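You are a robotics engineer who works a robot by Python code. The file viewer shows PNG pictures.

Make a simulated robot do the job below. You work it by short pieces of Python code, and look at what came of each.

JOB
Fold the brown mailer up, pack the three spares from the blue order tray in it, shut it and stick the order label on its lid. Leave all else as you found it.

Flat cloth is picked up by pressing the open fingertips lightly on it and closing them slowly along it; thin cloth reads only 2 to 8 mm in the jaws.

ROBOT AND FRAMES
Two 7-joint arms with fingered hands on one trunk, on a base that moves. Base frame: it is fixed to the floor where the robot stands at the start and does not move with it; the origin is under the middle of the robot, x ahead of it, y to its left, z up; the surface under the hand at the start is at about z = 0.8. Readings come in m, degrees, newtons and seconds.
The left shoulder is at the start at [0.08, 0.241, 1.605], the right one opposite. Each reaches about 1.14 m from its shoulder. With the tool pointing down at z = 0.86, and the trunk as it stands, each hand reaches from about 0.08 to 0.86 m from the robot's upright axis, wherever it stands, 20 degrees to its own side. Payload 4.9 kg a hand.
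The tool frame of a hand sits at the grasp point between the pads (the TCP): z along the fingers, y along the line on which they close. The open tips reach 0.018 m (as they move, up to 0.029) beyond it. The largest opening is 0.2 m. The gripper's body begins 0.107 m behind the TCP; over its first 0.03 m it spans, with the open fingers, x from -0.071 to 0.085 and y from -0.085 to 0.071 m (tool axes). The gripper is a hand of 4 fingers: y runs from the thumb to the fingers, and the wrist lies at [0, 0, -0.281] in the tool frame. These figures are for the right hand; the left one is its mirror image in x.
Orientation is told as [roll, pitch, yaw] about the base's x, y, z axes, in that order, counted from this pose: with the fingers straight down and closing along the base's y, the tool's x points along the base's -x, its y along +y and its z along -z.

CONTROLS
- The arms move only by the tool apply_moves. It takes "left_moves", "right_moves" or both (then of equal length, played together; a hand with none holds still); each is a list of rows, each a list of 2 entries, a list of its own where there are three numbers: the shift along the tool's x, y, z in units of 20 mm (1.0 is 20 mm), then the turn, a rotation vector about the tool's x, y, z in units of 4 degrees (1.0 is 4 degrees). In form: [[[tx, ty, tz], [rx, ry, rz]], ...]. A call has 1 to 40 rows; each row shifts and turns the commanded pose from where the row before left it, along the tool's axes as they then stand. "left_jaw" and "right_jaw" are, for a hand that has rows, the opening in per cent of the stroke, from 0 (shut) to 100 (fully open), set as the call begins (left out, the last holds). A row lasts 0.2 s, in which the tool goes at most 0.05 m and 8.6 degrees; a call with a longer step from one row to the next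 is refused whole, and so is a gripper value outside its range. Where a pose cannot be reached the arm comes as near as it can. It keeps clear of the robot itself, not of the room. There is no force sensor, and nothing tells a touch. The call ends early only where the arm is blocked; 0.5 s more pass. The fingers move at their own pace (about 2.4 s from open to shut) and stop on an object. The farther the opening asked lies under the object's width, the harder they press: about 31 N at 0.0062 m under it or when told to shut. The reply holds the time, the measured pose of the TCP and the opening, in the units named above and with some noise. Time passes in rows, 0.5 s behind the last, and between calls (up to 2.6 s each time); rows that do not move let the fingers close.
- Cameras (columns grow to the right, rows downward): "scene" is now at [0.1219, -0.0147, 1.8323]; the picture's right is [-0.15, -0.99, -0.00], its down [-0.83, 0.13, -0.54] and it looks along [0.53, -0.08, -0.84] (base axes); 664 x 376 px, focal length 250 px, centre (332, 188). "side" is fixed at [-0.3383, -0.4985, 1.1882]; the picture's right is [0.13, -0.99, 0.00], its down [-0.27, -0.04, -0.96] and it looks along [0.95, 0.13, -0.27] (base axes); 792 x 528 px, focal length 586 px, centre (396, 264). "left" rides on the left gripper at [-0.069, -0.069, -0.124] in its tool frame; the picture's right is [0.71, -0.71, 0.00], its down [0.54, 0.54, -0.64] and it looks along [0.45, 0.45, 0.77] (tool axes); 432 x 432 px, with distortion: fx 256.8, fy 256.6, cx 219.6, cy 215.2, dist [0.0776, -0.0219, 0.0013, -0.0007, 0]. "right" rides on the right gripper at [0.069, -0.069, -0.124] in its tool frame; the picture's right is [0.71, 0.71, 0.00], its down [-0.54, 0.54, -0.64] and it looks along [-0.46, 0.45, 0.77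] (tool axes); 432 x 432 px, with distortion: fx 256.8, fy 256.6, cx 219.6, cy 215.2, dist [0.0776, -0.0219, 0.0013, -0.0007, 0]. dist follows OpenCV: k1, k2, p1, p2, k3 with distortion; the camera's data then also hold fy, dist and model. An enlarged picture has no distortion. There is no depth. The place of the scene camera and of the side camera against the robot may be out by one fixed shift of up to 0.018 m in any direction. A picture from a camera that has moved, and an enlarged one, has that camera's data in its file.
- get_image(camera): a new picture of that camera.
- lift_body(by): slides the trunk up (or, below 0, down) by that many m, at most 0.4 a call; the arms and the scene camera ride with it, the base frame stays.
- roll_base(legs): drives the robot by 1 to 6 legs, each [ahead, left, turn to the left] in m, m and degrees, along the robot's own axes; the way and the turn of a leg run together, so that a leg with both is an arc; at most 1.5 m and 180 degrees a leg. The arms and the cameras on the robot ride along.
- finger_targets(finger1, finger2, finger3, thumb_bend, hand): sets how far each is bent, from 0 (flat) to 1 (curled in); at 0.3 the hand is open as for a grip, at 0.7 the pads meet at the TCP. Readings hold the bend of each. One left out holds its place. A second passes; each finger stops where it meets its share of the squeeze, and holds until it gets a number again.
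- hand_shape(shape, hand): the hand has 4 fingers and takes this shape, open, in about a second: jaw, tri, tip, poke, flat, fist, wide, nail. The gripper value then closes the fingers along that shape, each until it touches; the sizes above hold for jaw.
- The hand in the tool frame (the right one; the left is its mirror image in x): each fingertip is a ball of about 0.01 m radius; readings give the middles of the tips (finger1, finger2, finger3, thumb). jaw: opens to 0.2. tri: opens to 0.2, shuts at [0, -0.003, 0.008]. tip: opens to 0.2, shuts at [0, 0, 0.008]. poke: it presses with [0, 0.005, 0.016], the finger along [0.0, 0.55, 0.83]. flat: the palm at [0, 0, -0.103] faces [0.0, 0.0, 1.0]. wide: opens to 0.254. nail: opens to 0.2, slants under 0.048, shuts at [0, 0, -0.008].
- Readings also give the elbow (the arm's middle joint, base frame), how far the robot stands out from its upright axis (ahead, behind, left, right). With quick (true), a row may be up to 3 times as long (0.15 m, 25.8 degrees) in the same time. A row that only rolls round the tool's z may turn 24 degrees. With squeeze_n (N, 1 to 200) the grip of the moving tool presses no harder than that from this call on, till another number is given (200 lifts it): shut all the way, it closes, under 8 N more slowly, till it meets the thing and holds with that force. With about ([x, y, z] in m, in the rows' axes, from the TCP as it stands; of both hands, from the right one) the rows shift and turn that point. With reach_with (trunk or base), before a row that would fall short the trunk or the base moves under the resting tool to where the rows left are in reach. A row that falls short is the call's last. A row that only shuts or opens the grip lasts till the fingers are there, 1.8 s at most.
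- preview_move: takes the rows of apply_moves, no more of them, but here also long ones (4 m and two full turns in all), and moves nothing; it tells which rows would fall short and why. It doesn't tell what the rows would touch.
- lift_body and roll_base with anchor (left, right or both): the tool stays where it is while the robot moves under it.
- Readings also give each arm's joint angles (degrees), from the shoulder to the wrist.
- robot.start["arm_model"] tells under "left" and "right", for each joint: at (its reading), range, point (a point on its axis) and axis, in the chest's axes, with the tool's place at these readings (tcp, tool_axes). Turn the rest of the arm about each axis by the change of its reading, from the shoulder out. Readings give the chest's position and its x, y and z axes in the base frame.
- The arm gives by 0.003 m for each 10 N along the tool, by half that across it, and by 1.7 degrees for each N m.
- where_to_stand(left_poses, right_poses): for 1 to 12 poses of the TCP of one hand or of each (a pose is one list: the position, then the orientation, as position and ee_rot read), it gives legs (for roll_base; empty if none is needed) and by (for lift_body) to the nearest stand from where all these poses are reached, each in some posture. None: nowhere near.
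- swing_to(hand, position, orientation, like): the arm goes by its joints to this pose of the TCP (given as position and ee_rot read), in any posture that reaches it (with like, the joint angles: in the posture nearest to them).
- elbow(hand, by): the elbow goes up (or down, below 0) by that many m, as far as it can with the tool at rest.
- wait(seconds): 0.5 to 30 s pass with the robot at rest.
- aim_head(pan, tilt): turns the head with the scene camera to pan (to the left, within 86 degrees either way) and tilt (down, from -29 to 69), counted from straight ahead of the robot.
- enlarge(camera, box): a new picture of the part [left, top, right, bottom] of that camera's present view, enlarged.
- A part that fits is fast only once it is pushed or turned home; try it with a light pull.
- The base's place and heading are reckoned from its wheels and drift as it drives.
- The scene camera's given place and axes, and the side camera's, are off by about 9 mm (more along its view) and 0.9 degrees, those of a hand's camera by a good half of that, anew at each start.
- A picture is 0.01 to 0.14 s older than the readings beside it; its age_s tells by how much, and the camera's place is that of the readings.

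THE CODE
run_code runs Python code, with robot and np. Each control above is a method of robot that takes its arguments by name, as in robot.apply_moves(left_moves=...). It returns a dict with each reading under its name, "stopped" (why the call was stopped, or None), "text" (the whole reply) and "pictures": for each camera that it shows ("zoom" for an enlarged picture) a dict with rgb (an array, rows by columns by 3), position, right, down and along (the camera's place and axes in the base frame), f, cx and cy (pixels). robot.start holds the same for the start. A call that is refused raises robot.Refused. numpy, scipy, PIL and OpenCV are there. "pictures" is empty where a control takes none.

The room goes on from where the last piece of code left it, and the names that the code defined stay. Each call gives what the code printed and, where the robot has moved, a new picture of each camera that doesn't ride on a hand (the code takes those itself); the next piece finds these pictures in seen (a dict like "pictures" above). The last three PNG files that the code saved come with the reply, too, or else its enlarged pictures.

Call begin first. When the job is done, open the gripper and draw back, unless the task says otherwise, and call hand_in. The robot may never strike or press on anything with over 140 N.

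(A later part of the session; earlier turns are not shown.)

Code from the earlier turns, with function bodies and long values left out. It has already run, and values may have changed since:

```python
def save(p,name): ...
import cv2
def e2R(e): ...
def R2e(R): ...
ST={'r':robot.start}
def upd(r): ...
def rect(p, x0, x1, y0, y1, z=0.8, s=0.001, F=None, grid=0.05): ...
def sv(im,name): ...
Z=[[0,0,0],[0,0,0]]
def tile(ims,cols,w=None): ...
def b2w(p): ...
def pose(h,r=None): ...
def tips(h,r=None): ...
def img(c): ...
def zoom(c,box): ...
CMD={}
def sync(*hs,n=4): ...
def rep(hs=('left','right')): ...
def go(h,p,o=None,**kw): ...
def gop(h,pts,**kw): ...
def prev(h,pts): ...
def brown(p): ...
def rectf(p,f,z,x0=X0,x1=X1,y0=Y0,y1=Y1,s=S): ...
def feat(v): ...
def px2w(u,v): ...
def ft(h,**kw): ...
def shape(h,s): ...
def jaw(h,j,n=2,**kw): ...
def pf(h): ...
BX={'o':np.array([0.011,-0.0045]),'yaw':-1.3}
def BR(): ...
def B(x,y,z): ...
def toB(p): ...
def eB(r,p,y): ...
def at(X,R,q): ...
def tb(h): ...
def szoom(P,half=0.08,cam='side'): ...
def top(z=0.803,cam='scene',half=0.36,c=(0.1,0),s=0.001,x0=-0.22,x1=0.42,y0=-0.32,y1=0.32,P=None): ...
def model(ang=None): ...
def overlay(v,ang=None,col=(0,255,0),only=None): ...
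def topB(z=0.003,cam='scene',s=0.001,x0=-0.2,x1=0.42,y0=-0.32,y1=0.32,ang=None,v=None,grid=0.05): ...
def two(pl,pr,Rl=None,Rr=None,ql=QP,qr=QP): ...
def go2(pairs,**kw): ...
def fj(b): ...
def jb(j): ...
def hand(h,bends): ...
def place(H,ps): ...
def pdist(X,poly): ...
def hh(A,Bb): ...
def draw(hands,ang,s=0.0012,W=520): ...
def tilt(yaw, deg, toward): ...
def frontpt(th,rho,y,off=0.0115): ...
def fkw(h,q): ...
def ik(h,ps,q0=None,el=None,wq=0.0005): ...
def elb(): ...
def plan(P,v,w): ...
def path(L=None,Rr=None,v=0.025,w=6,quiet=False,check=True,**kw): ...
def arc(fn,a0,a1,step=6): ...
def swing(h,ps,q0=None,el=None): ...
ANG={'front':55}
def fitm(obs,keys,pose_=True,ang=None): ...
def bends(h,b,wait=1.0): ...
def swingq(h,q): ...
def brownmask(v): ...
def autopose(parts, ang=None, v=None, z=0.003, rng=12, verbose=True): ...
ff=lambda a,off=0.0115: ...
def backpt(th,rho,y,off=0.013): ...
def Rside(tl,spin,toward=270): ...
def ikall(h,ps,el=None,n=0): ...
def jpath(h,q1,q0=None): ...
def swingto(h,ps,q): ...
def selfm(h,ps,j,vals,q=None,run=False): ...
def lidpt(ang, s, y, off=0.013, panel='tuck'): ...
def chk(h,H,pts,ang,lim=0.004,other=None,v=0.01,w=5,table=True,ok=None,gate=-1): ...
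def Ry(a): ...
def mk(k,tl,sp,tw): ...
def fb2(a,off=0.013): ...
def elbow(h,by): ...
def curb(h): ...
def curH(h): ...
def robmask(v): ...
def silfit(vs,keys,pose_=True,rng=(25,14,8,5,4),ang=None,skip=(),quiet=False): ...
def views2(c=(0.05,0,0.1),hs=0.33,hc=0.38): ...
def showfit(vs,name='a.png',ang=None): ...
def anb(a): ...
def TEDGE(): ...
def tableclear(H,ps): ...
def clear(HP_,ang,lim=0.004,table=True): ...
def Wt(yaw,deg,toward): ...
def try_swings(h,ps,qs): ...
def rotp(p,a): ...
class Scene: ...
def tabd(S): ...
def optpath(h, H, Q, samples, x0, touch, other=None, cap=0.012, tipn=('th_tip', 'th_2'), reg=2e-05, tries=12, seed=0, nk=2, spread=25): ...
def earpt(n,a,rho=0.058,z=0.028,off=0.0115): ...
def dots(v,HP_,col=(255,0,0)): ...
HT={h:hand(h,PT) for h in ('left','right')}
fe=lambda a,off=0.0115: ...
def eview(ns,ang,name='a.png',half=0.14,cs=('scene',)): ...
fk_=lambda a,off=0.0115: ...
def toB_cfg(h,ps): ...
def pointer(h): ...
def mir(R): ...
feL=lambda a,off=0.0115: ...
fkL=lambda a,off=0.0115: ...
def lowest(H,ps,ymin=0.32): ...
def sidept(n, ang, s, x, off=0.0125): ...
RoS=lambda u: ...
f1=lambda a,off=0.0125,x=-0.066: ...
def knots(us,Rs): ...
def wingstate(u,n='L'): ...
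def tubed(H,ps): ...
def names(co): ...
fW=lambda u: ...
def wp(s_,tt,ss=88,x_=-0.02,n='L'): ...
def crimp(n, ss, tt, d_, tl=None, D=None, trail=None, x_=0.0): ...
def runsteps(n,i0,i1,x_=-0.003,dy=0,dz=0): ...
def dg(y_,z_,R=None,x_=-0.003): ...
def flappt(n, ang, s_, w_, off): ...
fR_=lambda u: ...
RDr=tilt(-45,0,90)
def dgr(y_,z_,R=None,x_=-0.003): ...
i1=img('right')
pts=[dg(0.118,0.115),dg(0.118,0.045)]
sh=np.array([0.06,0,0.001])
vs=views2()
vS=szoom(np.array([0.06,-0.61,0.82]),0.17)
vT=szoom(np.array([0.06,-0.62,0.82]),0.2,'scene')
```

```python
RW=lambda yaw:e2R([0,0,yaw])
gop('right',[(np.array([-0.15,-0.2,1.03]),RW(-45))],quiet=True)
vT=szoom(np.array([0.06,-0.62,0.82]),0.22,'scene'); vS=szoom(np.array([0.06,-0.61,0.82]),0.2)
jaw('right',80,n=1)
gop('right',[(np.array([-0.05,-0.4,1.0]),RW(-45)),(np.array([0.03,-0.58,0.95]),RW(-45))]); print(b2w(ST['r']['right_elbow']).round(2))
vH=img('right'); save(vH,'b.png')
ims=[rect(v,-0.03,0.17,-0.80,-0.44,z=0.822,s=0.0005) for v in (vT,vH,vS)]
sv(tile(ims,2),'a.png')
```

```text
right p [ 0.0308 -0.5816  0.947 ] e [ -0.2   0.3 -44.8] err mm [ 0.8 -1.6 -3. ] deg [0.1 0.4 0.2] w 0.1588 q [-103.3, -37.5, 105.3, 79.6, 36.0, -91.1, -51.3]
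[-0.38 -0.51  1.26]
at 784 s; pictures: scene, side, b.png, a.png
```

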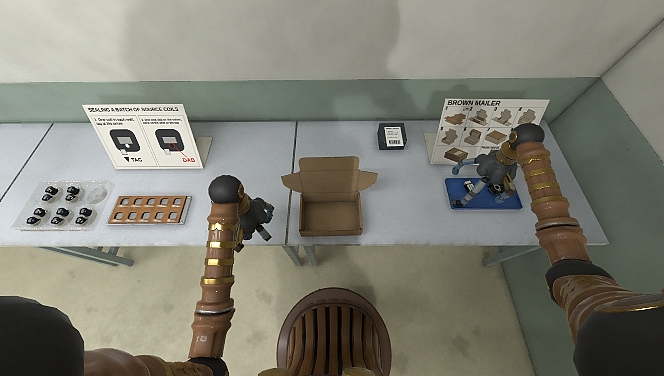

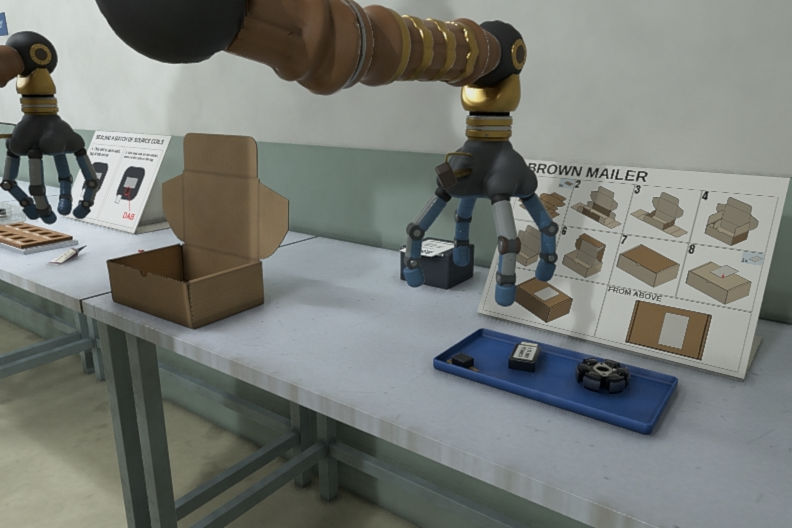

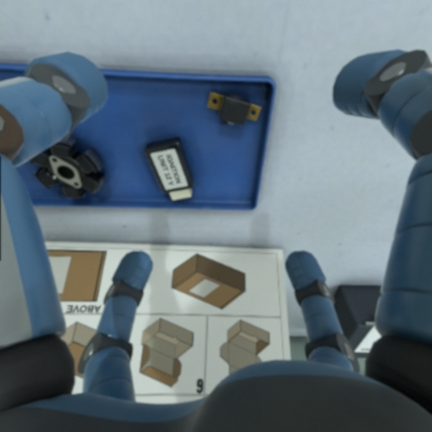

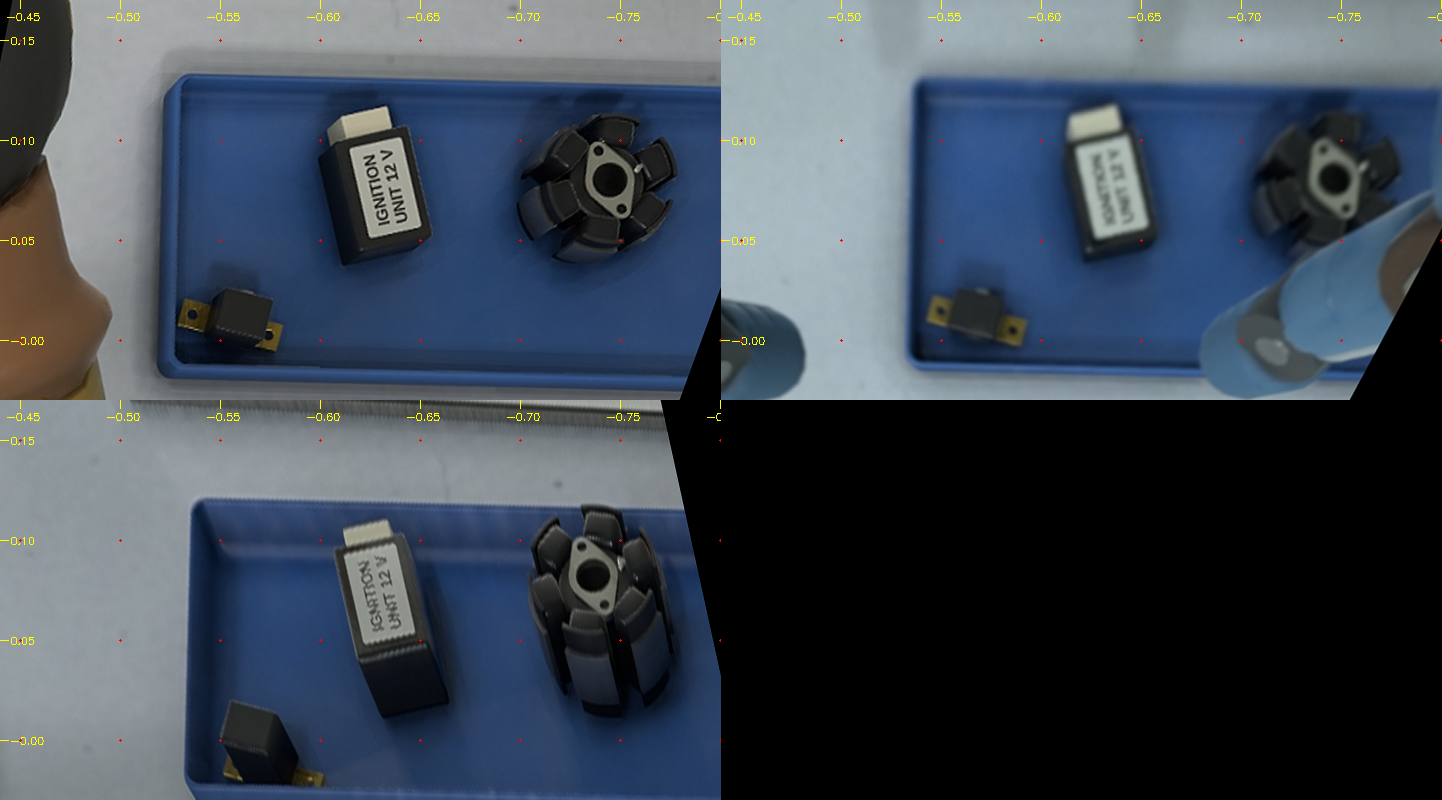

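```python
S_,N_=HT['right']; N_=np.array(N_)
print(S_[np.char.startswith(N_,'f1')].round(3))
def pinchH(h,r_):
    b=jb((r_-0.01)*1000); S1,N1=hand(h,[b]*4); N1=np.array(N1); S2,N2=HT[h]; N2=np.array(N2)
    m1=~(np.char.startswith(N1,'f1')|np.char.startswith(N1,'f3')); m2=np.char.startswith(N2,'f1')|np.char.startswith(N2,'f3')
    return np.r_[S1[m1],S2[m2]],list(N1[m1])+list(N2[m2])
def Rpin(yaw,tau): # lean about the pinch axis; tau>0: wrist toward yaw+180
    return tilt(yaw,tau,yaw+180)
def minclear(H,ps,ang=None):
    c=clear(place(H,ps),ANG if ang is None else ang,0.03); c={k:v for k,v in c.items() if not k.endswith('floor') and not k.endswith('table')}
    k=min(c,key=c.get) if c else None; return (c[k],k) if c else (30,None)
Hp=pinchH('right',0.033)
for (x_,y_) in [(0,0.02),(0,0.035),(0.02,0.05),(0.0,0.075),(0.03,0.075)]:
    out=[]
    for yaw in range(30,100,10):
        for tau in (0,10,20,28):
            out.append((minclear(Hp,at(B(x_,y_,0.016),Rpin(yaw,tau),[0,0,0.008])),yaw,tau))
    out.sort(key=lambda o:-o[0][0]); print(x_,y_,out[:5])
for y_ in (-0.03,-0.04,-0.045):
    print(y_,minclear(hand('right',[jb(42)]*4),at(B(-0.001,y_,0.015),RDr,[0,0,0.008])))
```

```text
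[[ 0.059  0.    -0.108  0.012]
 [ 0.063  0.    -0.1    0.012]
 [ 0.068  0.    -0.093  0.012]
 [ 0.072  0.    -0.085  0.012]
 [ 0.077  0.    -0.077  0.012]
 [ 0.081  0.    -0.069  0.012]
 [ 0.086  0.    -0.062  0.012]
 [ 0.09   0.    -0.054  0.012]
 [ 0.084  0.    -0.049  0.012]
 [ 0.077  0.    -0.044  0.012]
 [ 0.071  0.    -0.038  0.012]
 [ 0.064  0.    -0.033  0.012]
 [ 0.058  0.    -0.028  0.012]
 [ 0.05   0.    -0.031  0.012]
 [ 0.042  0.    -0.035  0.012]
 [ 0.034  0.    -0.038  0.01 ]]
0 0.02 [((9, 'f1_1/front'), 50, 0), ((3, 'f3_1/iL'), 60, 0), ((2, 'f1_1/front'), 50, 10), ((0, 'f2_1/front'), 60, 10), ((-2, 'f1_1/front'), 40, 0)]
0 0.035 [((2, 'f1_1/front'), 50, 10), ((0, 'f2_1/front'), 60, 10), ((-2, 'f1_1/front'), 40, 0), ((-3, 'f3_1/iL'), 50, 0), ((-3, 'f1_1/front'), 50, 20)]
0.02 0.05 [((4, 'th_1/back'), 50, 20), ((2, 'f1_0/front'), 40, 28), ((2, 'cam/tR'), 50, 28), ((0, 'f3_1/lid'), 40, 20), ((-2, 'th_1/back'), 60, 28)]
0.0 0.075 [((-7, 'f2_0/front'), 50, 28), ((-8, 'f2_0/front'), 60, 28), ((-9, 'f2_1/front'), 70, 28), ((-11, 'f3_1/tL'), 80, 28), ((-11, 'cam/lid'), 90, 0)]
0.03 0.075 [((-3, 'f3_1/tL'), 50, 28), ((-12, 'f2_1/iL'), 40, 28), ((-12, 'th_1/back'), 60, 28), ((-12, 'th_0/lid'), 70, 28), ((-13, 'palm/lid'), 30, 0)]
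-0.03 (6, 'f1_1/front')
-0.04 (2, 'f3_1/iR')
-0.045 (-3, 'f3_1/iR')
at 784 s; pictures: none, as the robot has not moved
```

```python
r=upd(robot.lift_body(by=-0.15,anchor='both')); print(r['stopped'],r['chest_position'] if 'chest_position' in r else [k for k in r if 'chest' in k]); rep(('left','right')); elb()
gS=at(np.array([0.079,-0.744,0.815]),RW(-45),[0,0,0.008])
for q0 in (None,[-20,-20,40,80,20,-80,-40]):
    for yaw in (-45,-135):
        q,d,el=ik('right',at(np.array([0.079,-0.744,0.815]),RW(yaw),[0,0,0.008]),q0); print(yaw,q.round(0),np.round(d,3),el.round(2))
```

```text
None ['chest position', 'chest axes']
left p [-0.1274  0.2521  0.9669] e [   0.1   -0.  -134.6] err mm [ 0.  -0.4 -1.1] deg [-0.1 -0.1  0. ] w 0.0554 q [-16.7, -13.0, 17.5, 126.8, 4.4, -114.0, -42.3]
right p [ 0.0313 -0.5817  0.9477] e [ -0.3   0.3 -45. ] err mm [ 1.3 -1.7 -2.3] deg [-0.   0.4  0. ] w 0.1588 q [-102.7, -38.2, 107.2, 84.9, 36.5, -96.6, -50.2]
left elbow W [-0.525  0.266  1.116]
right elbow W [-0.38  -0.519  1.216]
-45 [-105.  -52.   90.   54.   57.  -62.  -60.] [0.05  7.591] [-0.35 -0.58  1.29]
-135 [-105.  -52.   90.   54.   57.  -62.   30.] [0.05  7.598] [-0.35 -0.58  1.29]
-45 [ 37.  54.  37.  11. -33. -62. -91.] [0.008 1.214] [-0.19 -0.5   1.33]
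-135 [ 37.  54.  41.  11. -37. -62.  -1.] [0.008 1.219] [-0.19 -0.5   1.33]
at 786 s; pictures: scene, side
```

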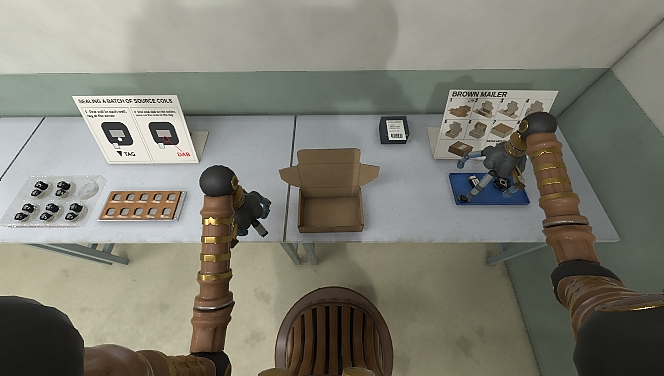

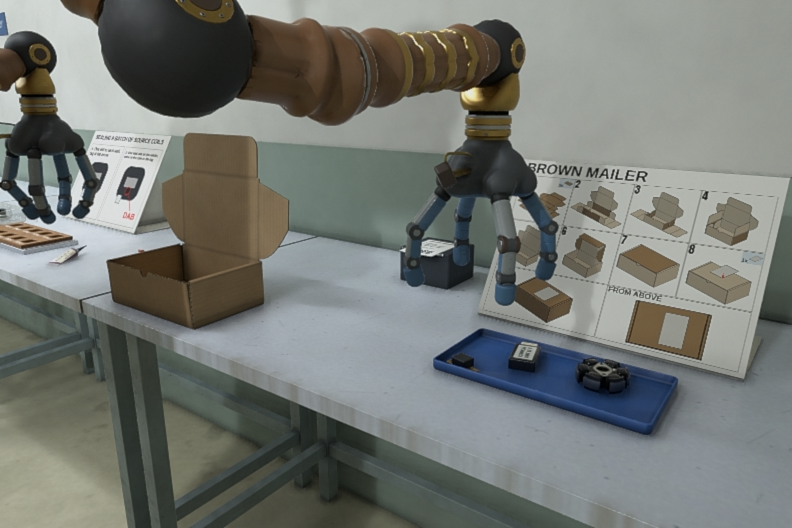

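```python
sync('left',n=1)
gop('left',[(np.array([-0.10,0.27,0.93]),tilt(-135,25,170))])
gop('right',[(np.array([-0.02,-0.45,0.95]),RW(-45))])
r=upd(robot.elbow(hand='right',by=-0.2)); rep(('right',)); elb()
r=upd(robot.lift_body(by=-0.11,anchor='both')); print(r['chest position'],'reach' in r['text']); rep(('left','right')); elb()
for yaw in (-45,-135):
    q,d,el=ik('right',at(np.array([0.079,-0.744,0.815]),RW(yaw),[0,0,0.008])); print(yaw,q.round(0),np.round(d,3),el.round(2))
```

```text
left p [-0.1005  0.2697  0.9284] e [  20.6   14.2 -132.6] err mm [-0.5 -0.3 -1.6] deg [0.3 0.1 0. ] w 0.0554 q [-13.0, -27.7, 16.8, 127.6, 11.9, -76.0, -44.8]
right p [-0.0172 -0.4524  0.9467] e [ -0.3   0.2 -45. ] err mm [ 2.8 -2.4 -3.3] deg [-0.1  0.4  0. ] w 0.1588 q [-92.7, -34.2, 89.4, 103.0, 34.7, -100.5, -35.6]
right p [-0.0174 -0.4506  0.9479] e [  0.    0.4 -44.8] err mm [ 2.6 -0.6 -2.1] deg [0.3 0.3 0.2] w 0.1588 q [-102.8, -15.3, 116.0, 102.8, 14.7, -109.3, -55.3]
left elbow W [-0.635  0.29   1.147]
right elbow W [-0.412 -0.37   1.132]
[0.2046, 0.2573, 1.4517] False
left p [-0.1004  0.2694  0.9282] e [  20.9   14.3 -132.6] err mm [-0.4 -0.6 -1.8] deg [ 0.2 -0.2 -0.1] w 0.0554 q [-13.1, -23.6, 19.8, 140.5, 12.9, -93.0, -44.1]
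right p [-0.0175 -0.4512  0.9475] e [ -0.2   0.2 -44.9] err mm [ 2.5 -1.2 -2.5] deg [-0.   0.3  0.1] w 0.1588 q [-98.4, -33.7, 102.5, 112.1, 36.7, -115.2, -35.1]
left elbow W [-0.607  0.283  1.029]
right elbow W [-0.404 -0.494  1.085]
-45 [-105.  -60.   90.   61.   63.  -71.  -57.] [0.027 4.44 ] [-0.35 -0.61  1.23]
-135 [-105.  -60.   90.   61.   63.  -71.   33.] [0.027 4.447] [-0.35 -0.61  1.23]
at 794 s; pictures: scene, side
```

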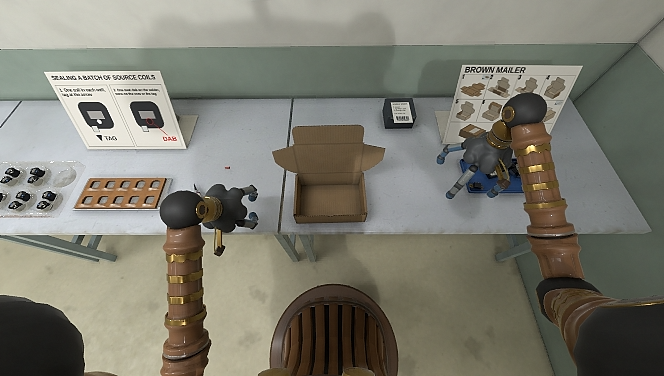

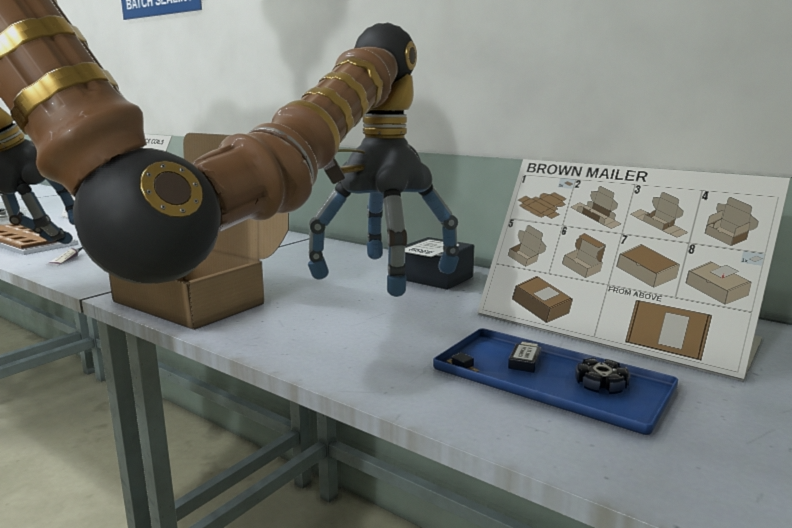

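```python
sync('right',n=1)
psF=(np.array([0.03,-0.33,0.93]),tilt(-45,15,180))
q,d,el=ik('right',psF); print(q.round(0),d,el.round(2))
qs=selfm('right',psF,0,(-80,-50,-20,10,40,60),q=q)
for yaw in (-45,-135):
    q,d,el=ik('right',at(np.array([0.079,-0.744,0.815]),RW(yaw),[0,0,0.008]),qs[-1]); print(yaw,q.round(0),np.round(d,3),el.round(2))
    q,d,el=ik('right',at(np.array([0.079,-0.744,0.9]),RW(yaw),[0,0,0.008]),qs[-1]); print(yaw,q.round(0),np.round(d,3),el.round(2))
for z_ in (0.015,0.13):
    q,d,el=ik('right',dgr(-0.04,z_),qs[-1]); print(q.round(0),np.round(d,3),el.round(2))
print(minclear(hand('right',[jb(45)]*4),psF))
```

```text
[ -98.  -25.   93.  119.   23. -103.  -29.] (np.float64(1.3015305428304156e-07), np.float64(3.7493670201448505e-05)) [-0.42 -0.43  1.05]
[ -97.  -27.   90.  119.   25. -101.  -26.] [-0.42 -0.45  1.06] [0.001 0.221]
[ -96.  -26.   90.  119.   24. -101.  -28.] [-0.42 -0.43  1.05] [0.004 0.63 ]
[ -94.  -23.   90.  120.   22. -102.  -30.] [-0.43 -0.42  1.04] [0.006 1.117]
[ -91.  -19.   90.  121.   19. -102.  -35.] [-0.44 -0.39  1.03] [0.01 1.86]
[  40.    5.  -32.  119.    5. -108.  -52.] [-0.41 -0.28  1.01] [0. 0.]
[  60.    7.  -54.  119.    8. -108.  -48.] [-0.41 -0.3   1.01] [0. 0.]
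-45 [ 55.  47. -38.  45.  27. -86. -75.] [0. 0.] [-0.26 -0.52  1.17]
-45 [ 58.  47. -38.  58.  27. -97. -73.] [0. 0.] [-0.28 -0.53  1.17]
-135 [ 51.  45. -26.  45.  18. -87.  11.] [0. 0.] [-0.25 -0.5   1.16]
-135 [ 52.  45. -23.  58.  16. -99.  12.] [0. 0.] [-0.26 -0.51  1.16]
[  31.   10.  -63.  104.    9. -108.  -12.] [0. 0.] [-0.38 -0.26  1.01]
[  38.   35.  -84.  114.   38. -113.   15.] [0. 0.] [-0.25 -0.38  1.09]
(30, None)
at 795 s; pictures: scene, side
```

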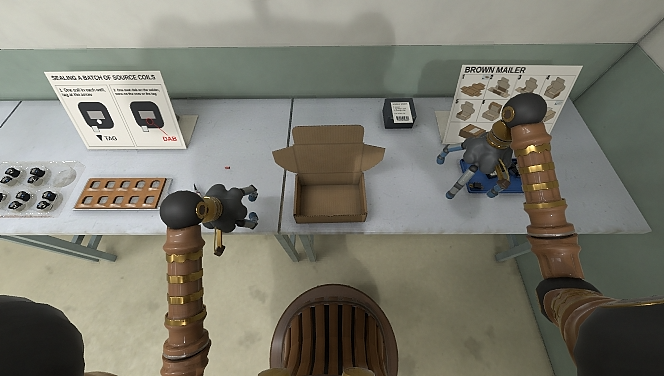

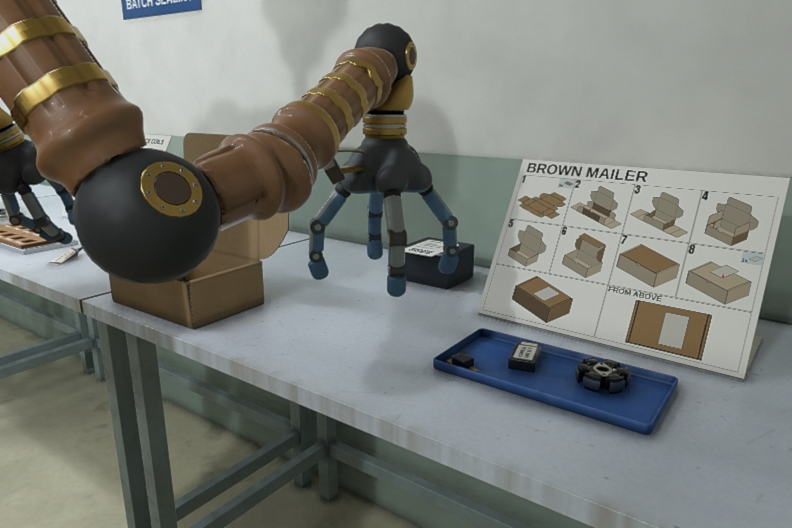

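```python
gop('right',[psF],jaw=45); q=np.array(ST['r']['right_joint angles']); print(q)
chain=[[-88,-12,88,119,12,-105,-40],[-60,-2,62,119,2,-106,-48],[-20,0,22,119,0,-106,-48],[20,3,-15,119,3,-107,-50],[55,8,-50,119,8,-107,-48],[65,20,-62,119,20,-105,-35]]
for c_ in chain:
    p_,R_,pts_=fkw('right',np.array(c_,float)); print(p_.round(3),R2e(R_).round(0),pts_[3].round(2),minclear(hand('right',[jb(45)]*4),(p_,R_)))
for c_ in chain:
    p_,R_,pts_=fkw('right',np.array(c_,float)); swingto('right',(p_,R_),c_)
```

```text
right p [ 0.0296 -0.327   0.929 ] e [ 10.7 -10.7 -46.2] err mm [-0.4  3.  -1. ] deg [-0.1 -0.1 -0.1] w 0.0862 q [-97.6, -34.2, 85.6, 119.8, 29.9, -98.5, -19.1]
[-97.6 -34.2  85.6 119.8  29.9 -98.5 -19.1]
[ 0.003 -0.313  0.897] [  9.  -9. -46.] [-0.44 -0.34  1.01] (30, None)
[-0.004 -0.278  0.886] [  8.  -9. -45.] [-0.45 -0.26  1.  ] (18, 'f2_1/fR')
[ 0.005 -0.271  0.894] [  9. -10. -46.] [-0.44 -0.25  1.  ] (9, 'f2_1/fR')
[ 0.027 -0.292  0.918] [ 11. -10. -46.] [-0.42 -0.26  1.01] (30, None)
[ 0.043 -0.32   0.939] [ 12. -12. -45.] [-0.4  -0.3   1.01] (30, None)
[ 0.08  -0.348  0.991] [ 17. -14. -50.] [-0.38 -0.39  1.04] (30, None)
right [-85.6, -12.6, 85.4, 119.9, 12.8, -104.9, -39.4] [-0.44 -0.34  1.01]
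right [-57.8, -2.6, 59.3, 119.9, 2.3, -106.4, -47.6] [-0.45 -0.26  1.  ]
right [-50.7, -0.3, 52.2, 119.5, 0.0, -106.4, -47.6] [-0.44 -0.25  1.  ]
right [19.6, 2.7, -14.8, 119.7, 3.0, -107.2, -49.9] [-0.42 -0.26  1.01]
right [50.9, 7.2, -45.4, 119.6, 7.1, -107.5, -49.0] [-0.4  -0.3   1.01]
right [66.7, 20.7, -64.3, 119.8, 20.6, -105.0, -33.9] [-0.37 -0.39  1.04]
at 812 s; pictures: scene, side
```

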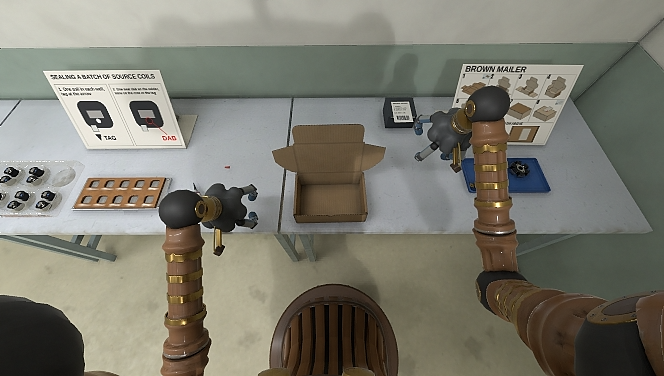

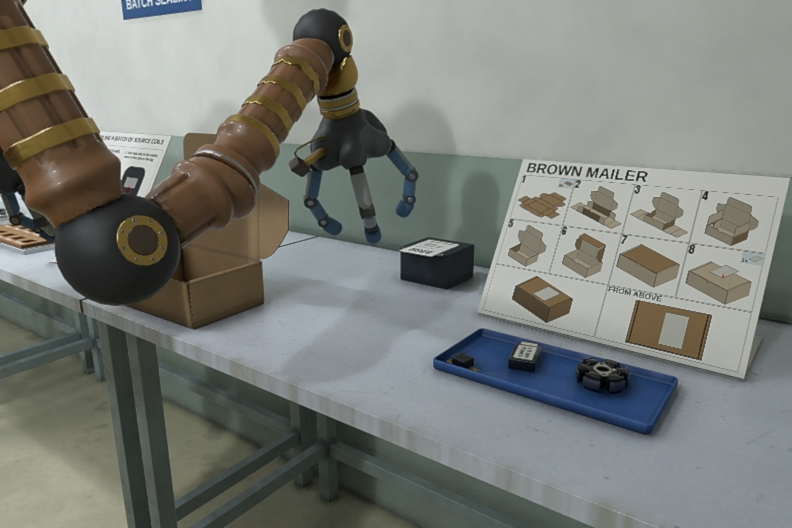

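```python
r=upd(robot.lift_body(by=0.03,anchor='both')); print(r['chest position'])
QJ8=np.array([0,0,0.008])
gop('right',[at(np.array([0.05,-0.5,0.95]),RW(-45),QJ8),at(np.array([0.06,-0.70,0.92]),RW(-45),QJ8),at(np.array([0.079,-0.744,0.87]),RW(-45),QJ8)],jaw=43); elb()
vH=img('right'); vS=szoom(np.array([0.08,-0.744,0.84]),0.1)
sv(tile([cv2.resize(vH['rgb'],None,fx=1.3,fy=1.3),rect(vH,0.01,0.15,-0.82,-0.67,z=0.823,s=0.00025,grid=0.02)],2),'a.png'); save(vS,'b.png')
print(tips('right').round(4))
```

```text
[0.2043, 0.2579, 1.4772]
right p [ 0.0775 -0.7429  0.8799] e [ -0.1   0.2 -45.1] err mm [-1.5  1.1  1.9] deg [ 0.1  0.2 -0.1] w 0.0851 q [62.4, 49.5, -52.4, 52.4, 37.2, -88.4, -69.4]
left elbow W [-0.617  0.287  1.055]
right elbow W [-0.29  -0.55   1.208]
[[ 0.0408 -0.7056  0.8716]
 [ 0.1145 -0.7068  0.8716]
 [ 0.1149 -0.7801  0.8721]
 [ 0.0406 -0.7796  0.8717]]
at 818 s; pictures: scene, side, a.png, b.png
```

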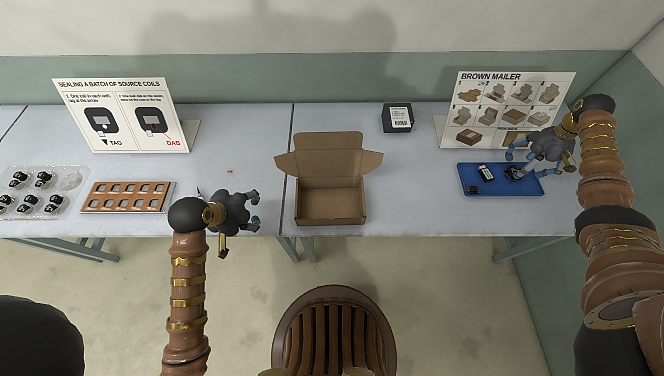

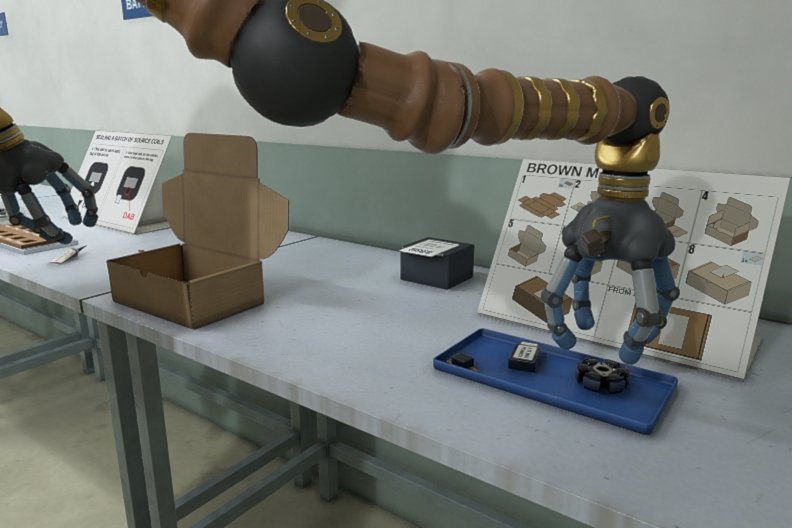

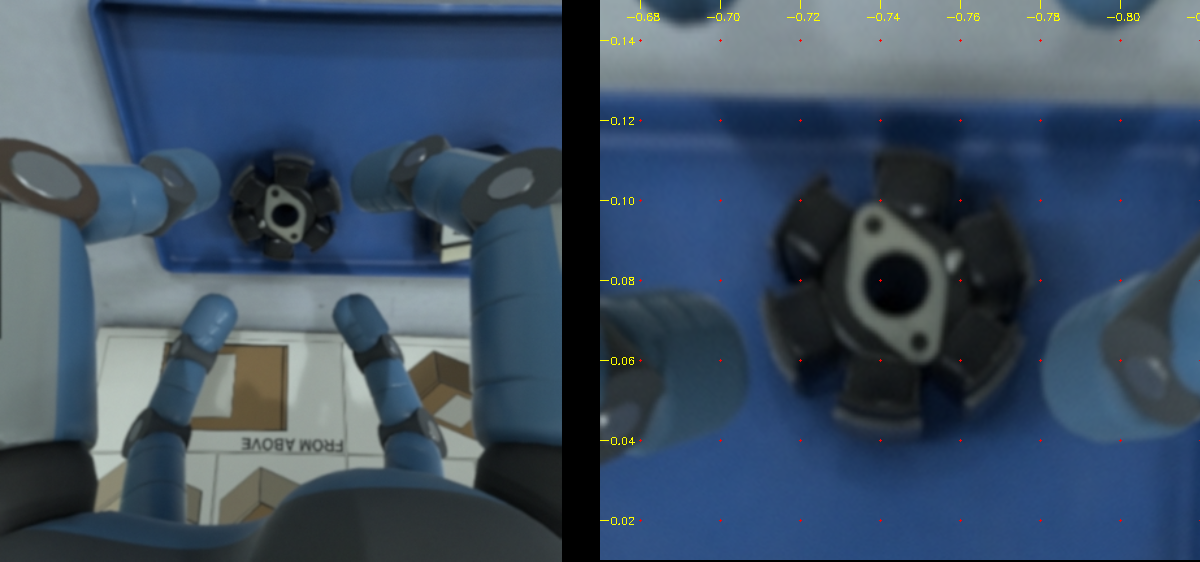

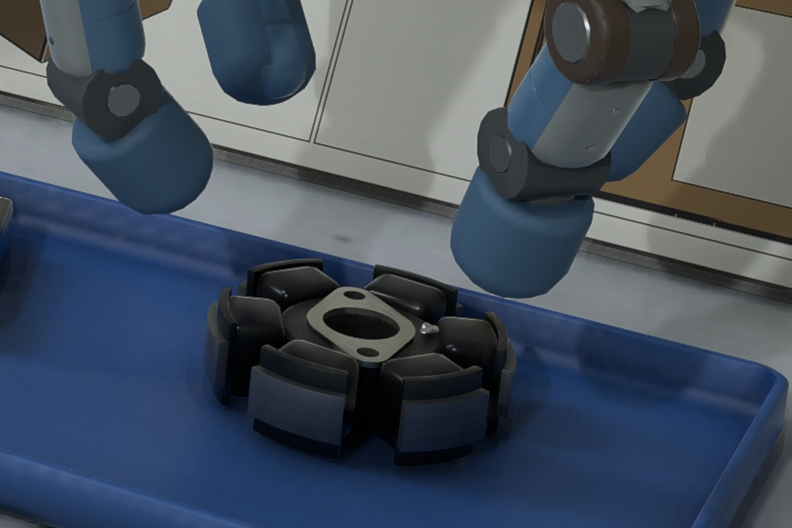

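```python
jaw('right',40,n=2)
gop('right',[at(np.array([0.0795,-0.745,0.83]),RW(-45),QJ8)],v=0.01,quiet=True)
gop('right',[at(np.array([0.0795,-0.745,0.8145]),RW(-45),QJ8)],v=0.004); print(tips('right').round(4))
i0=szoom(np.array([0.08,-0.744,0.83]),0.1)
jaw('right',0,n=6,squeeze_n=22); pf('right'); print(tips('right').round(4)); ZG=pose('right')[0][2]
gop('right',[at(np.array([0.078,-0.744,0.85]),RW(-45),QJ8)],v=0.006); pf('right')
sv(tile([i0,szoom(np.array([0.08,-0.744,0.84]),0.1)],2),'a.png'); save(img('right'),'b.png')
```

```text
right p [ 0.08   -0.7443  0.8233] e [ -0.1   0.1 -45.1] err mm [0.5 0.7 0.8] deg [ 0.   0.1 -0.1] w 0.0798 q [58.2, 49.6, -51.4, 41.6, 37.2, -80.2, -72.4]
[[ 0.0449 -0.7098  0.8155]
 [ 0.1149 -0.7098  0.8152]
 [ 0.1154 -0.7794  0.8154]
 [ 0.0449 -0.7789  0.8154]]
jaw [0.6, 0.57, 0.58, 0.57] [[0.0373, -0.002, 0.0059], [0.0004, 0.0433, 0.0073], [-0.041, 0.0008, 0.0069], [0.0004, -0.0397, 0.0068]] 0.0651
[[ 0.0507 -0.7203  0.8166]
 [ 0.1089 -0.7144  0.815 ]
 [ 0.108  -0.7738  0.8154]
 [ 0.0501 -0.773   0.8157]]
right p [ 0.0763 -0.7428  0.858 ] e [ -0.1   0.1 -45.1] err mm [-1.7  1.2  0. ] deg [ 0.   0.1 -0.1] w 0.0648 q [61.9, 49.1, -53.5, 50.2, 37.5, -85.8, -69.6]
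jaw [0.6, 0.57, 0.58, 0.57] [[0.036, -0.0007, 0.0055], [-0.0011, 0.0433, 0.0072], [-0.0411, 0.0007, 0.0066], [-0.0002, -0.0378, 0.0072]] 0.0648
at 825 s; pictures: scene, side, a.png, b.png
```

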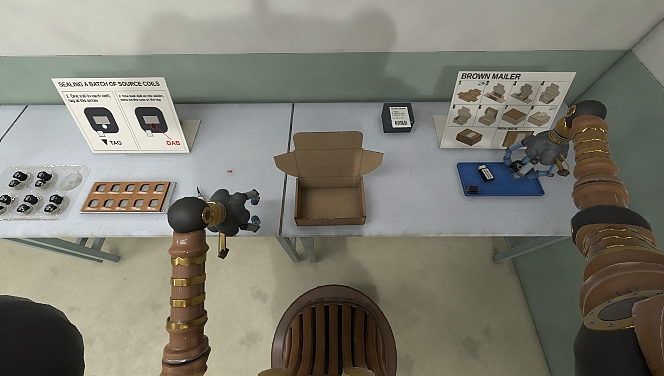

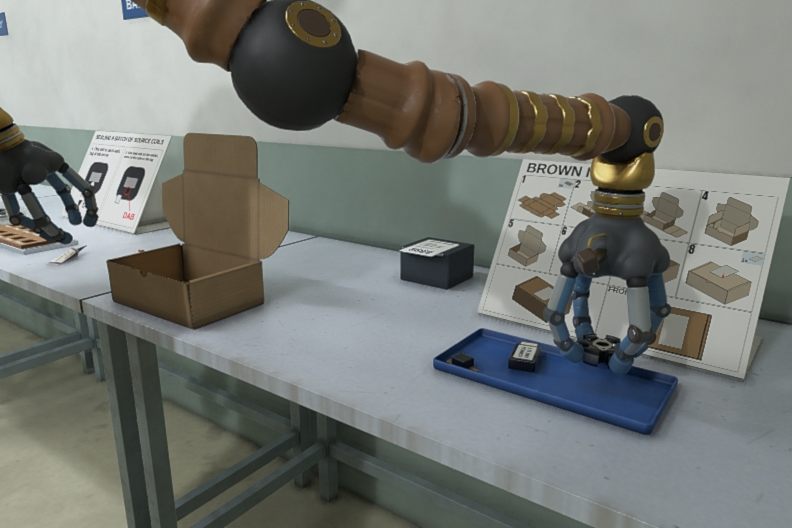

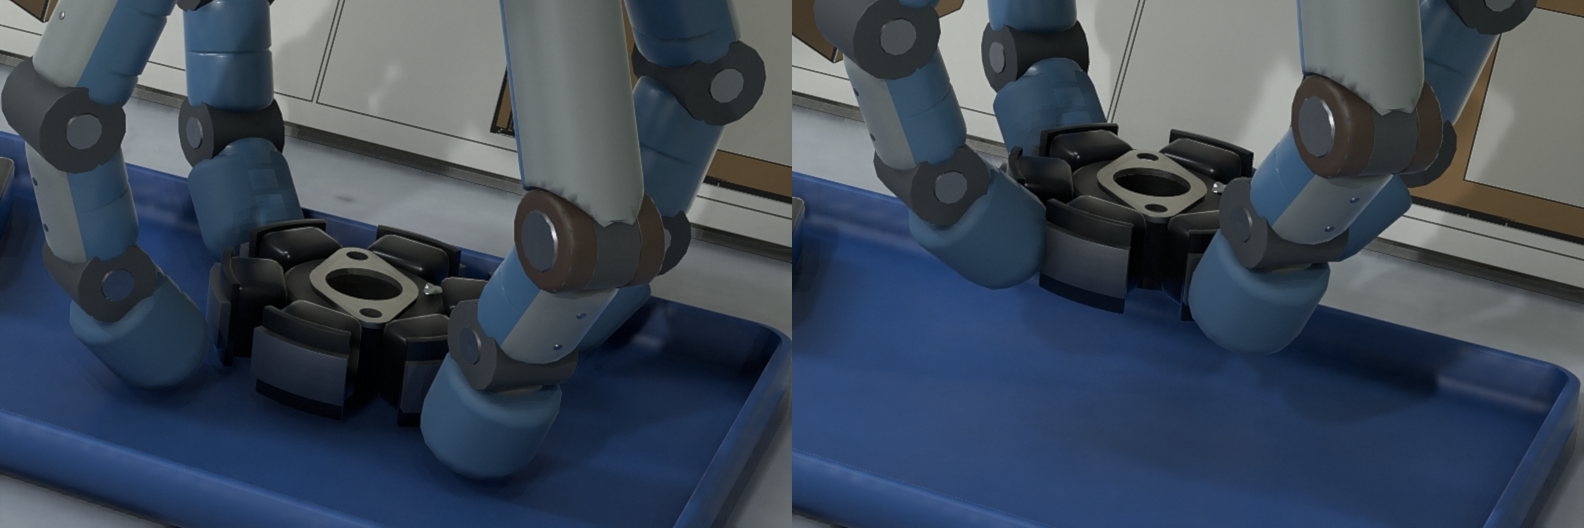

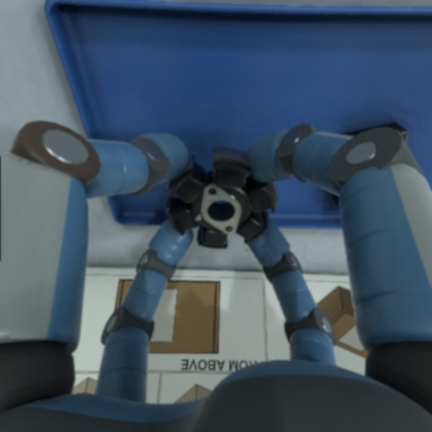

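```python
gop('right',[at(np.array([0.06,-0.72,0.91]),RW(-45),QJ8),at(np.array([0.0,-0.48,0.925]),RW(-45),QJ8)],v=0.02,quiet=True)
r=upd(robot.lift_body(by=0.07,anchor='both')); print(r['chest position']); rep(('right',)); pf('right')
vs=views2(); silfit(vs,['lid','fR'])
RDr=tilt(-45,0,90)
Hs=hand('right',[jb(37)]*4)
pts=[dgr(-0.3,0.125,x_=-0.012),dgr(-0.038,0.125,x_=-0.012),dgr(-0.038,0.09,x_=-0.002),dgr(-0.038,0.03,x_=-0.002)]
chk('right',Hs,pts,ANG,lim=0.008,other=curH('left'),ok=())
gop('right',pts[:2],v=0.02); elb(); pf('right')
gop('right',pts[2:],v=0.012); tb('right')
vs=views2((0,0,0.05),0.2,0.2); showfit(vs)
```

```text
[0.2041, 0.2558, 1.5467]
right p [ 0.0011 -0.4775  0.9322] e [  0.1   0.1 -45.1] err mm [ 1.1  2.5 -0.8] deg [ 0.1 -0.  -0.1] w 0.0641 q [78.4, 22.5, -69.0, 98.6, 21.8, -105.9, -50.7]
jaw [0.6, 0.57, 0.58, 0.58] [[0.0363, -0.0004, 0.0069], [-0.0011, 0.0433, 0.0072], [-0.0404, 0.0009, 0.0072], [-0.0002, -0.0378, 0.0072]] 0.0641
fit o [-0.0349 -0.0064] yaw -0.01 {'front': 88, 'back': 88.1, 'lid': -3.4, 'fR': -2.2, 'eFR': 90, 'eBR': 90, 'eFL': 90, 'eBL': 90, 'sL': 90, 'tL': 90, 'iL': 90, 'sR': 90, 'tR': 90, 'iR': 90, 'fL': -1.5, 'tuck': -0.0} n 262 med px 0.5
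chk {'f3_1/tR': 6, 'th_1/tR': 6, 'f3_1/iR': 6, 'th_1/iR': 6} (190, 'f1_1', 'f2_1')
right p [-0.0464 -0.0412  0.9323] e [ -0.    0.1 -45.1] err mm [ 0.5  3.2 -0.7] deg [ 0.1  0.1 -0.1] w 0.0634 q [83.0, -21.4, -93.0, 106.5, -22.3, -106.5, -42.4]
left elbow W [-0.632  0.288  1.133]
right elbow W [-0.452 -0.078  1.133]
jaw [0.6, 0.57, 0.59, 0.58] [[0.0361, 0.0015, 0.0074], [-0.0011, 0.0433, 0.0072], [-0.04, 0.0011, 0.0071], [0.0001, -0.0389, 0.008]] 0.0634
right p [-0.0369 -0.0435  0.8366] e [ -0.1   0.1 -45.1] err mm [-0.   0.9 -1.4] deg [ 0.   0.1 -0.1] w 0.0634 q [83.8, -19.8, -90.7, 94.0, -19.8, -94.1, -40.4]
right tips B mm [[-26.5, -10.5, 29.3], [29.4, -7.3, 29.3], [27.0, -64.7, 29.4], [-29.7, -64.5, 28.7]] [0.59, 0.57, 0.59, 0.58]
at 838 s; pictures: scene, side, a.png
```

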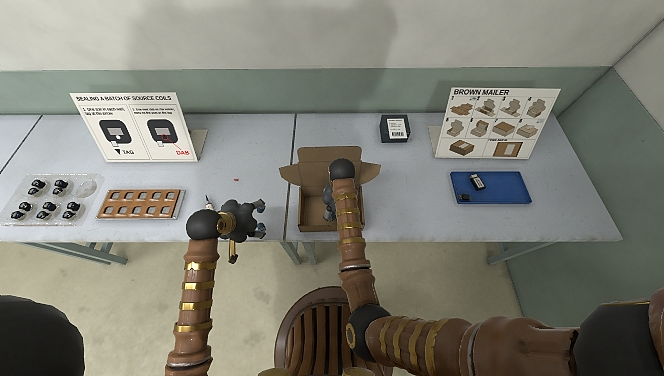

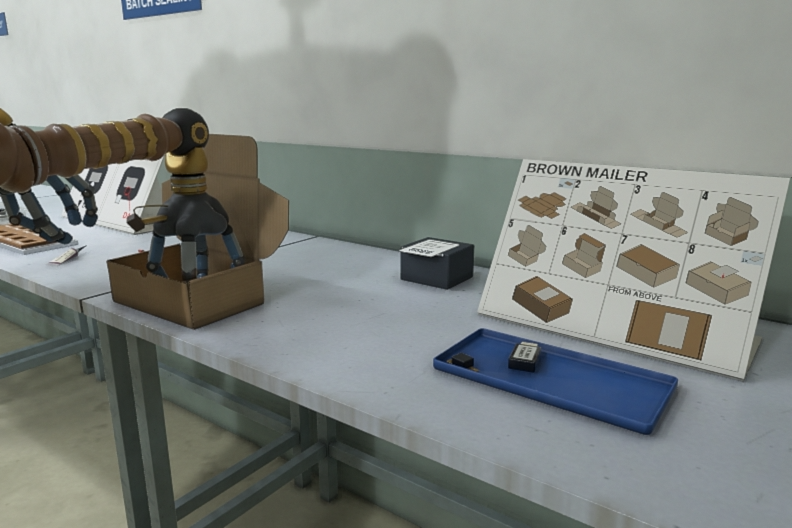

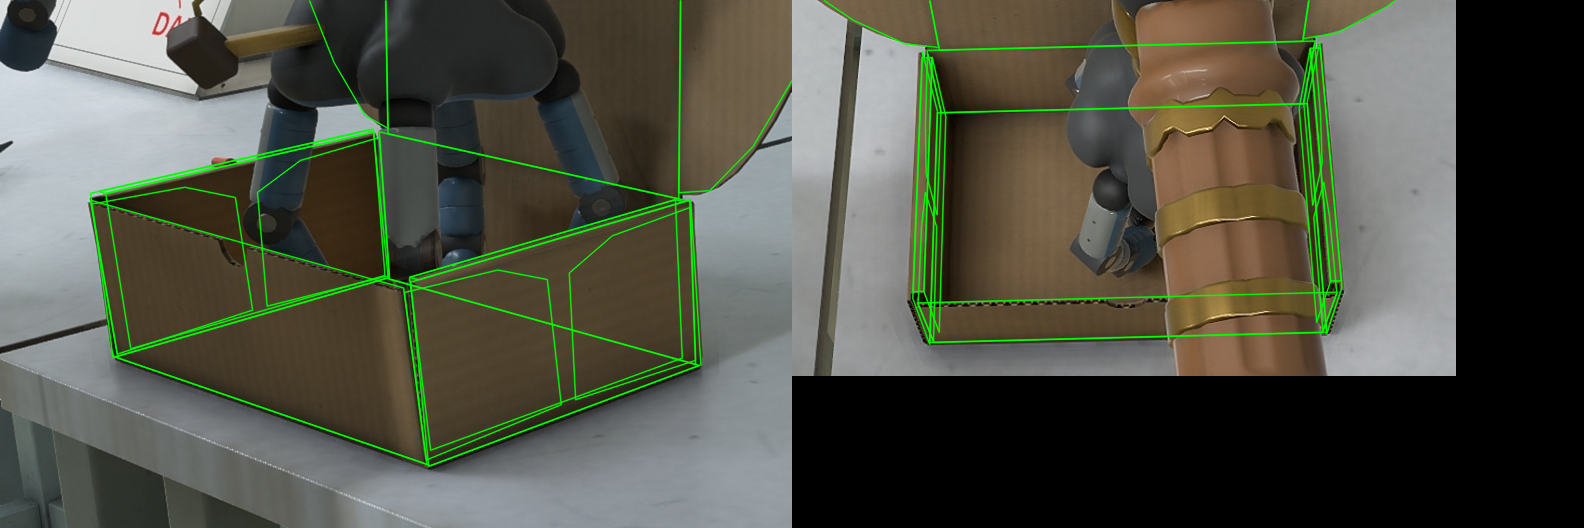

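```python
gop('right',[dgr(-0.040,0.0158,x_=-0.002)],v=0.004); tb('right')
jaw('right',37,n=4); pf('right')
gop('right',[dgr(-0.040,0.04,x_=-0.002)],v=0.006,quiet=True)
save(img('right'),'b.png')
gop('right',[dgr(-0.04,0.09,x_=-0.002),dgr(-0.04,0.125,x_=-0.01)],v=0.015); elb()
r=upd(robot.elbow(hand='right',by=-0.1)); rep(('right',)); elb()
```

```text
right p [-0.0362 -0.0451  0.8221] e [ -0.    0.1 -45.1] err mm [ 0.7  1.3 -1.7] deg [ 0.1  0.1 -0.1] w 0.0631 q [84.0, -19.4, -90.4, 92.2, -19.4, -92.3, -40.2]
right tips B mm [[-25.8, -12.0, 14.8], [30.1, -8.9, 14.9], [27.1, -65.9, 15.2], [-28.9, -66.1, 14.1]] [0.59, 0.57, 0.59, 0.58]
jaw [0.57, 0.56, 0.57, 0.56] [[0.0436, -0.0003, 0.0072], [-0.0013, 0.0461, 0.0065], [-0.0441, 0.0007, 0.0081], [-0.0006, -0.0444, 0.0082]] 0.072
right p [-0.0436 -0.0458  0.9313] e [  0.    0.  -45.1] err mm [ 1.3  0.5 -1.7] deg [ 0.   0.  -0.1] w 0.0731 q [83.7, -21.7, -92.8, 106.4, -22.6, -106.3, -43.2]
left elbow W [-0.632  0.288  1.133]
right elbow W [-0.452 -0.075  1.136]
right p [-0.043  -0.0459  0.9309] e [ -0.1   0.  -45.1] err mm [ 1.9  0.5 -2.1] deg [-0.1  0.1 -0.1] w 0.0731 q [98.5, -8.5, -118.7, 106.3, -8.0, -110.3, -28.1]
left elbow W [-0.632  0.288  1.133]
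right elbow W [-0.426 -0.167  1.108]
at 846 s; pictures: scene, side, b.png
```

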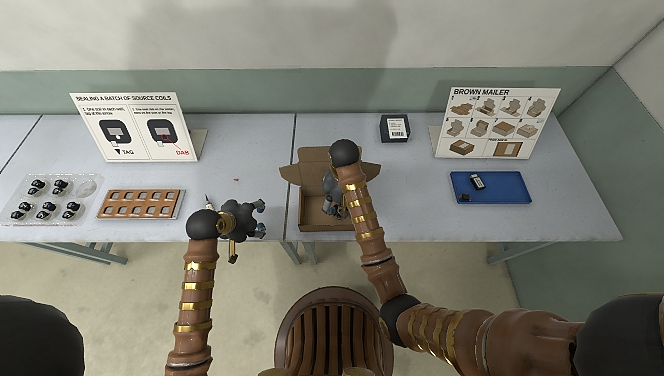

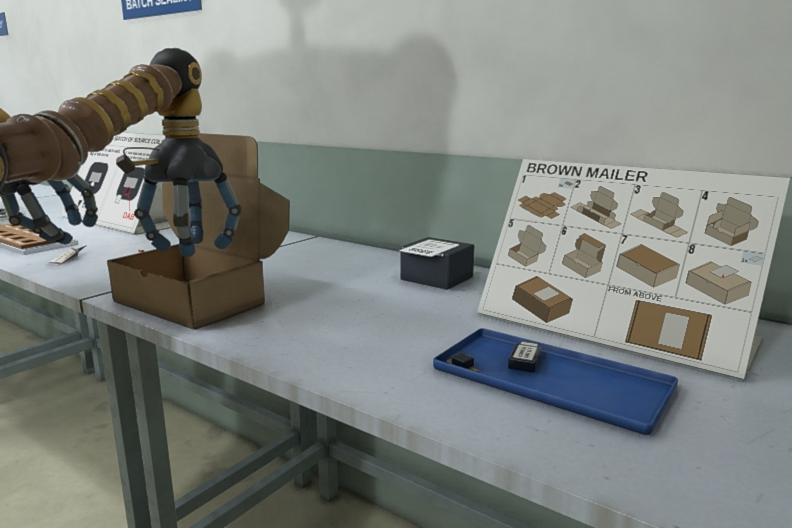

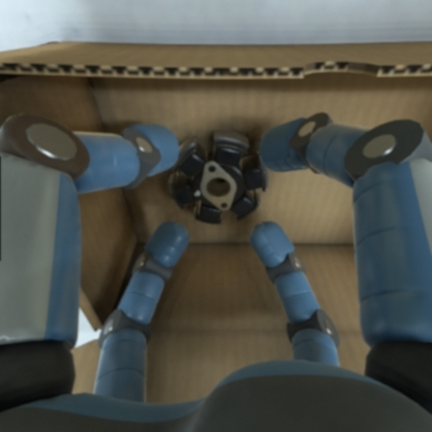

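```python
jaw('right',1,n=6,squeeze_n=15); pf('right')
Hc=hand('right',[0.7]*4)
pts=[dgr(0.026,0.11,x_=-0.004),dgr(0.026,0.0175,x_=-0.002)]
chk('right',Hc,pts,ANG,lim=0.008,other=curH('left'),ok=())
gop('right',pts,v=0.015); elb()
gop('right',[dgr(-0.009,0.0175,x_=-0.002)],v=0.004); save(img('right'),'b.png')
gop('right',[dgr(0.0,0.02,x_=-0.002),dgr(0.0,0.12,x_=-0.004),dgr(-0.15,0.13,x_=-0.015),at(np.array([0.0,-0.40,0.93]),RW(-45),QJ8)],v=0.02); elb()
vs=views2(); silfit(vs,['lid','fR']); showfit(vs)
```

```text
jaw [0.69, 0.69, 0.69, 0.7] [[0.0093, -0.0006, 0.0102], [-0.0007, 0.0093, 0.0105], [-0.011, 0.0001, 0.0085], [0.0, -0.0087, 0.0091]] 0.0
chk {'f1_tip/floor': 4, 'f2_tip/floor': 4, 'f3_tip/floor': 4, 'th_tip/floor': 4, 'f1_tip/table': 7, 'f2_tip/table': 7, 'f3_tip/table': 7, 'th_tip/table': 7} (132, 'palm', 'f2_1')
right p [-0.0359  0.0222  0.8237] e [ -0.1   0.1 -45.1] err mm [ 0.9  2.6 -1.8] deg [ 0.   0.1 -0.1] w 0.0 q [89.1, -18.7, -104.3, 87.6, -18.1, -92.3, -30.8]
left elbow W [-0.632  0.288  1.133]
right elbow W [-0.435 -0.092  1.127]
right p [-0.0373 -0.0119  0.8244] e [  0.1   0.1 -45.1] err mm [-0.4  3.5 -1.1] deg [ 0.1 -0.  -0.1] w 0.0 q [88.0, -15.4, -102.6, 90.3, -15.0, -93.5, -31.9]
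right p [ 0.0028 -0.3962  0.9392] e [  0.1   0.1 -45.1] err mm [2.8 3.8 1.2] deg [ 0.1 -0.  -0.1] w 0.0 q [76.2, 18.8, -72.9, 103.2, 18.9, -108.0, -44.1]
left elbow W [-0.632  0.29   1.133]
right elbow W [-0.404 -0.387  1.13 ]
fit o [-0.0348 -0.0086] yaw -0.03 {'front': 88, 'back': 88.1, 'lid': -3.2, 'fR': -2.4, 'eFR': 90, 'eBR': 90, 'eFL': 90, 'eBL': 90, 'sL': 90, 'tL': 90, 'iL': 90, 'sR': 90, 'tR': 90, 'iR': 90, 'fL': -1.5, 'tuck': -0.0} n 271 med px 0.6
at 862 s; pictures: scene, side, b.png, a.png
```

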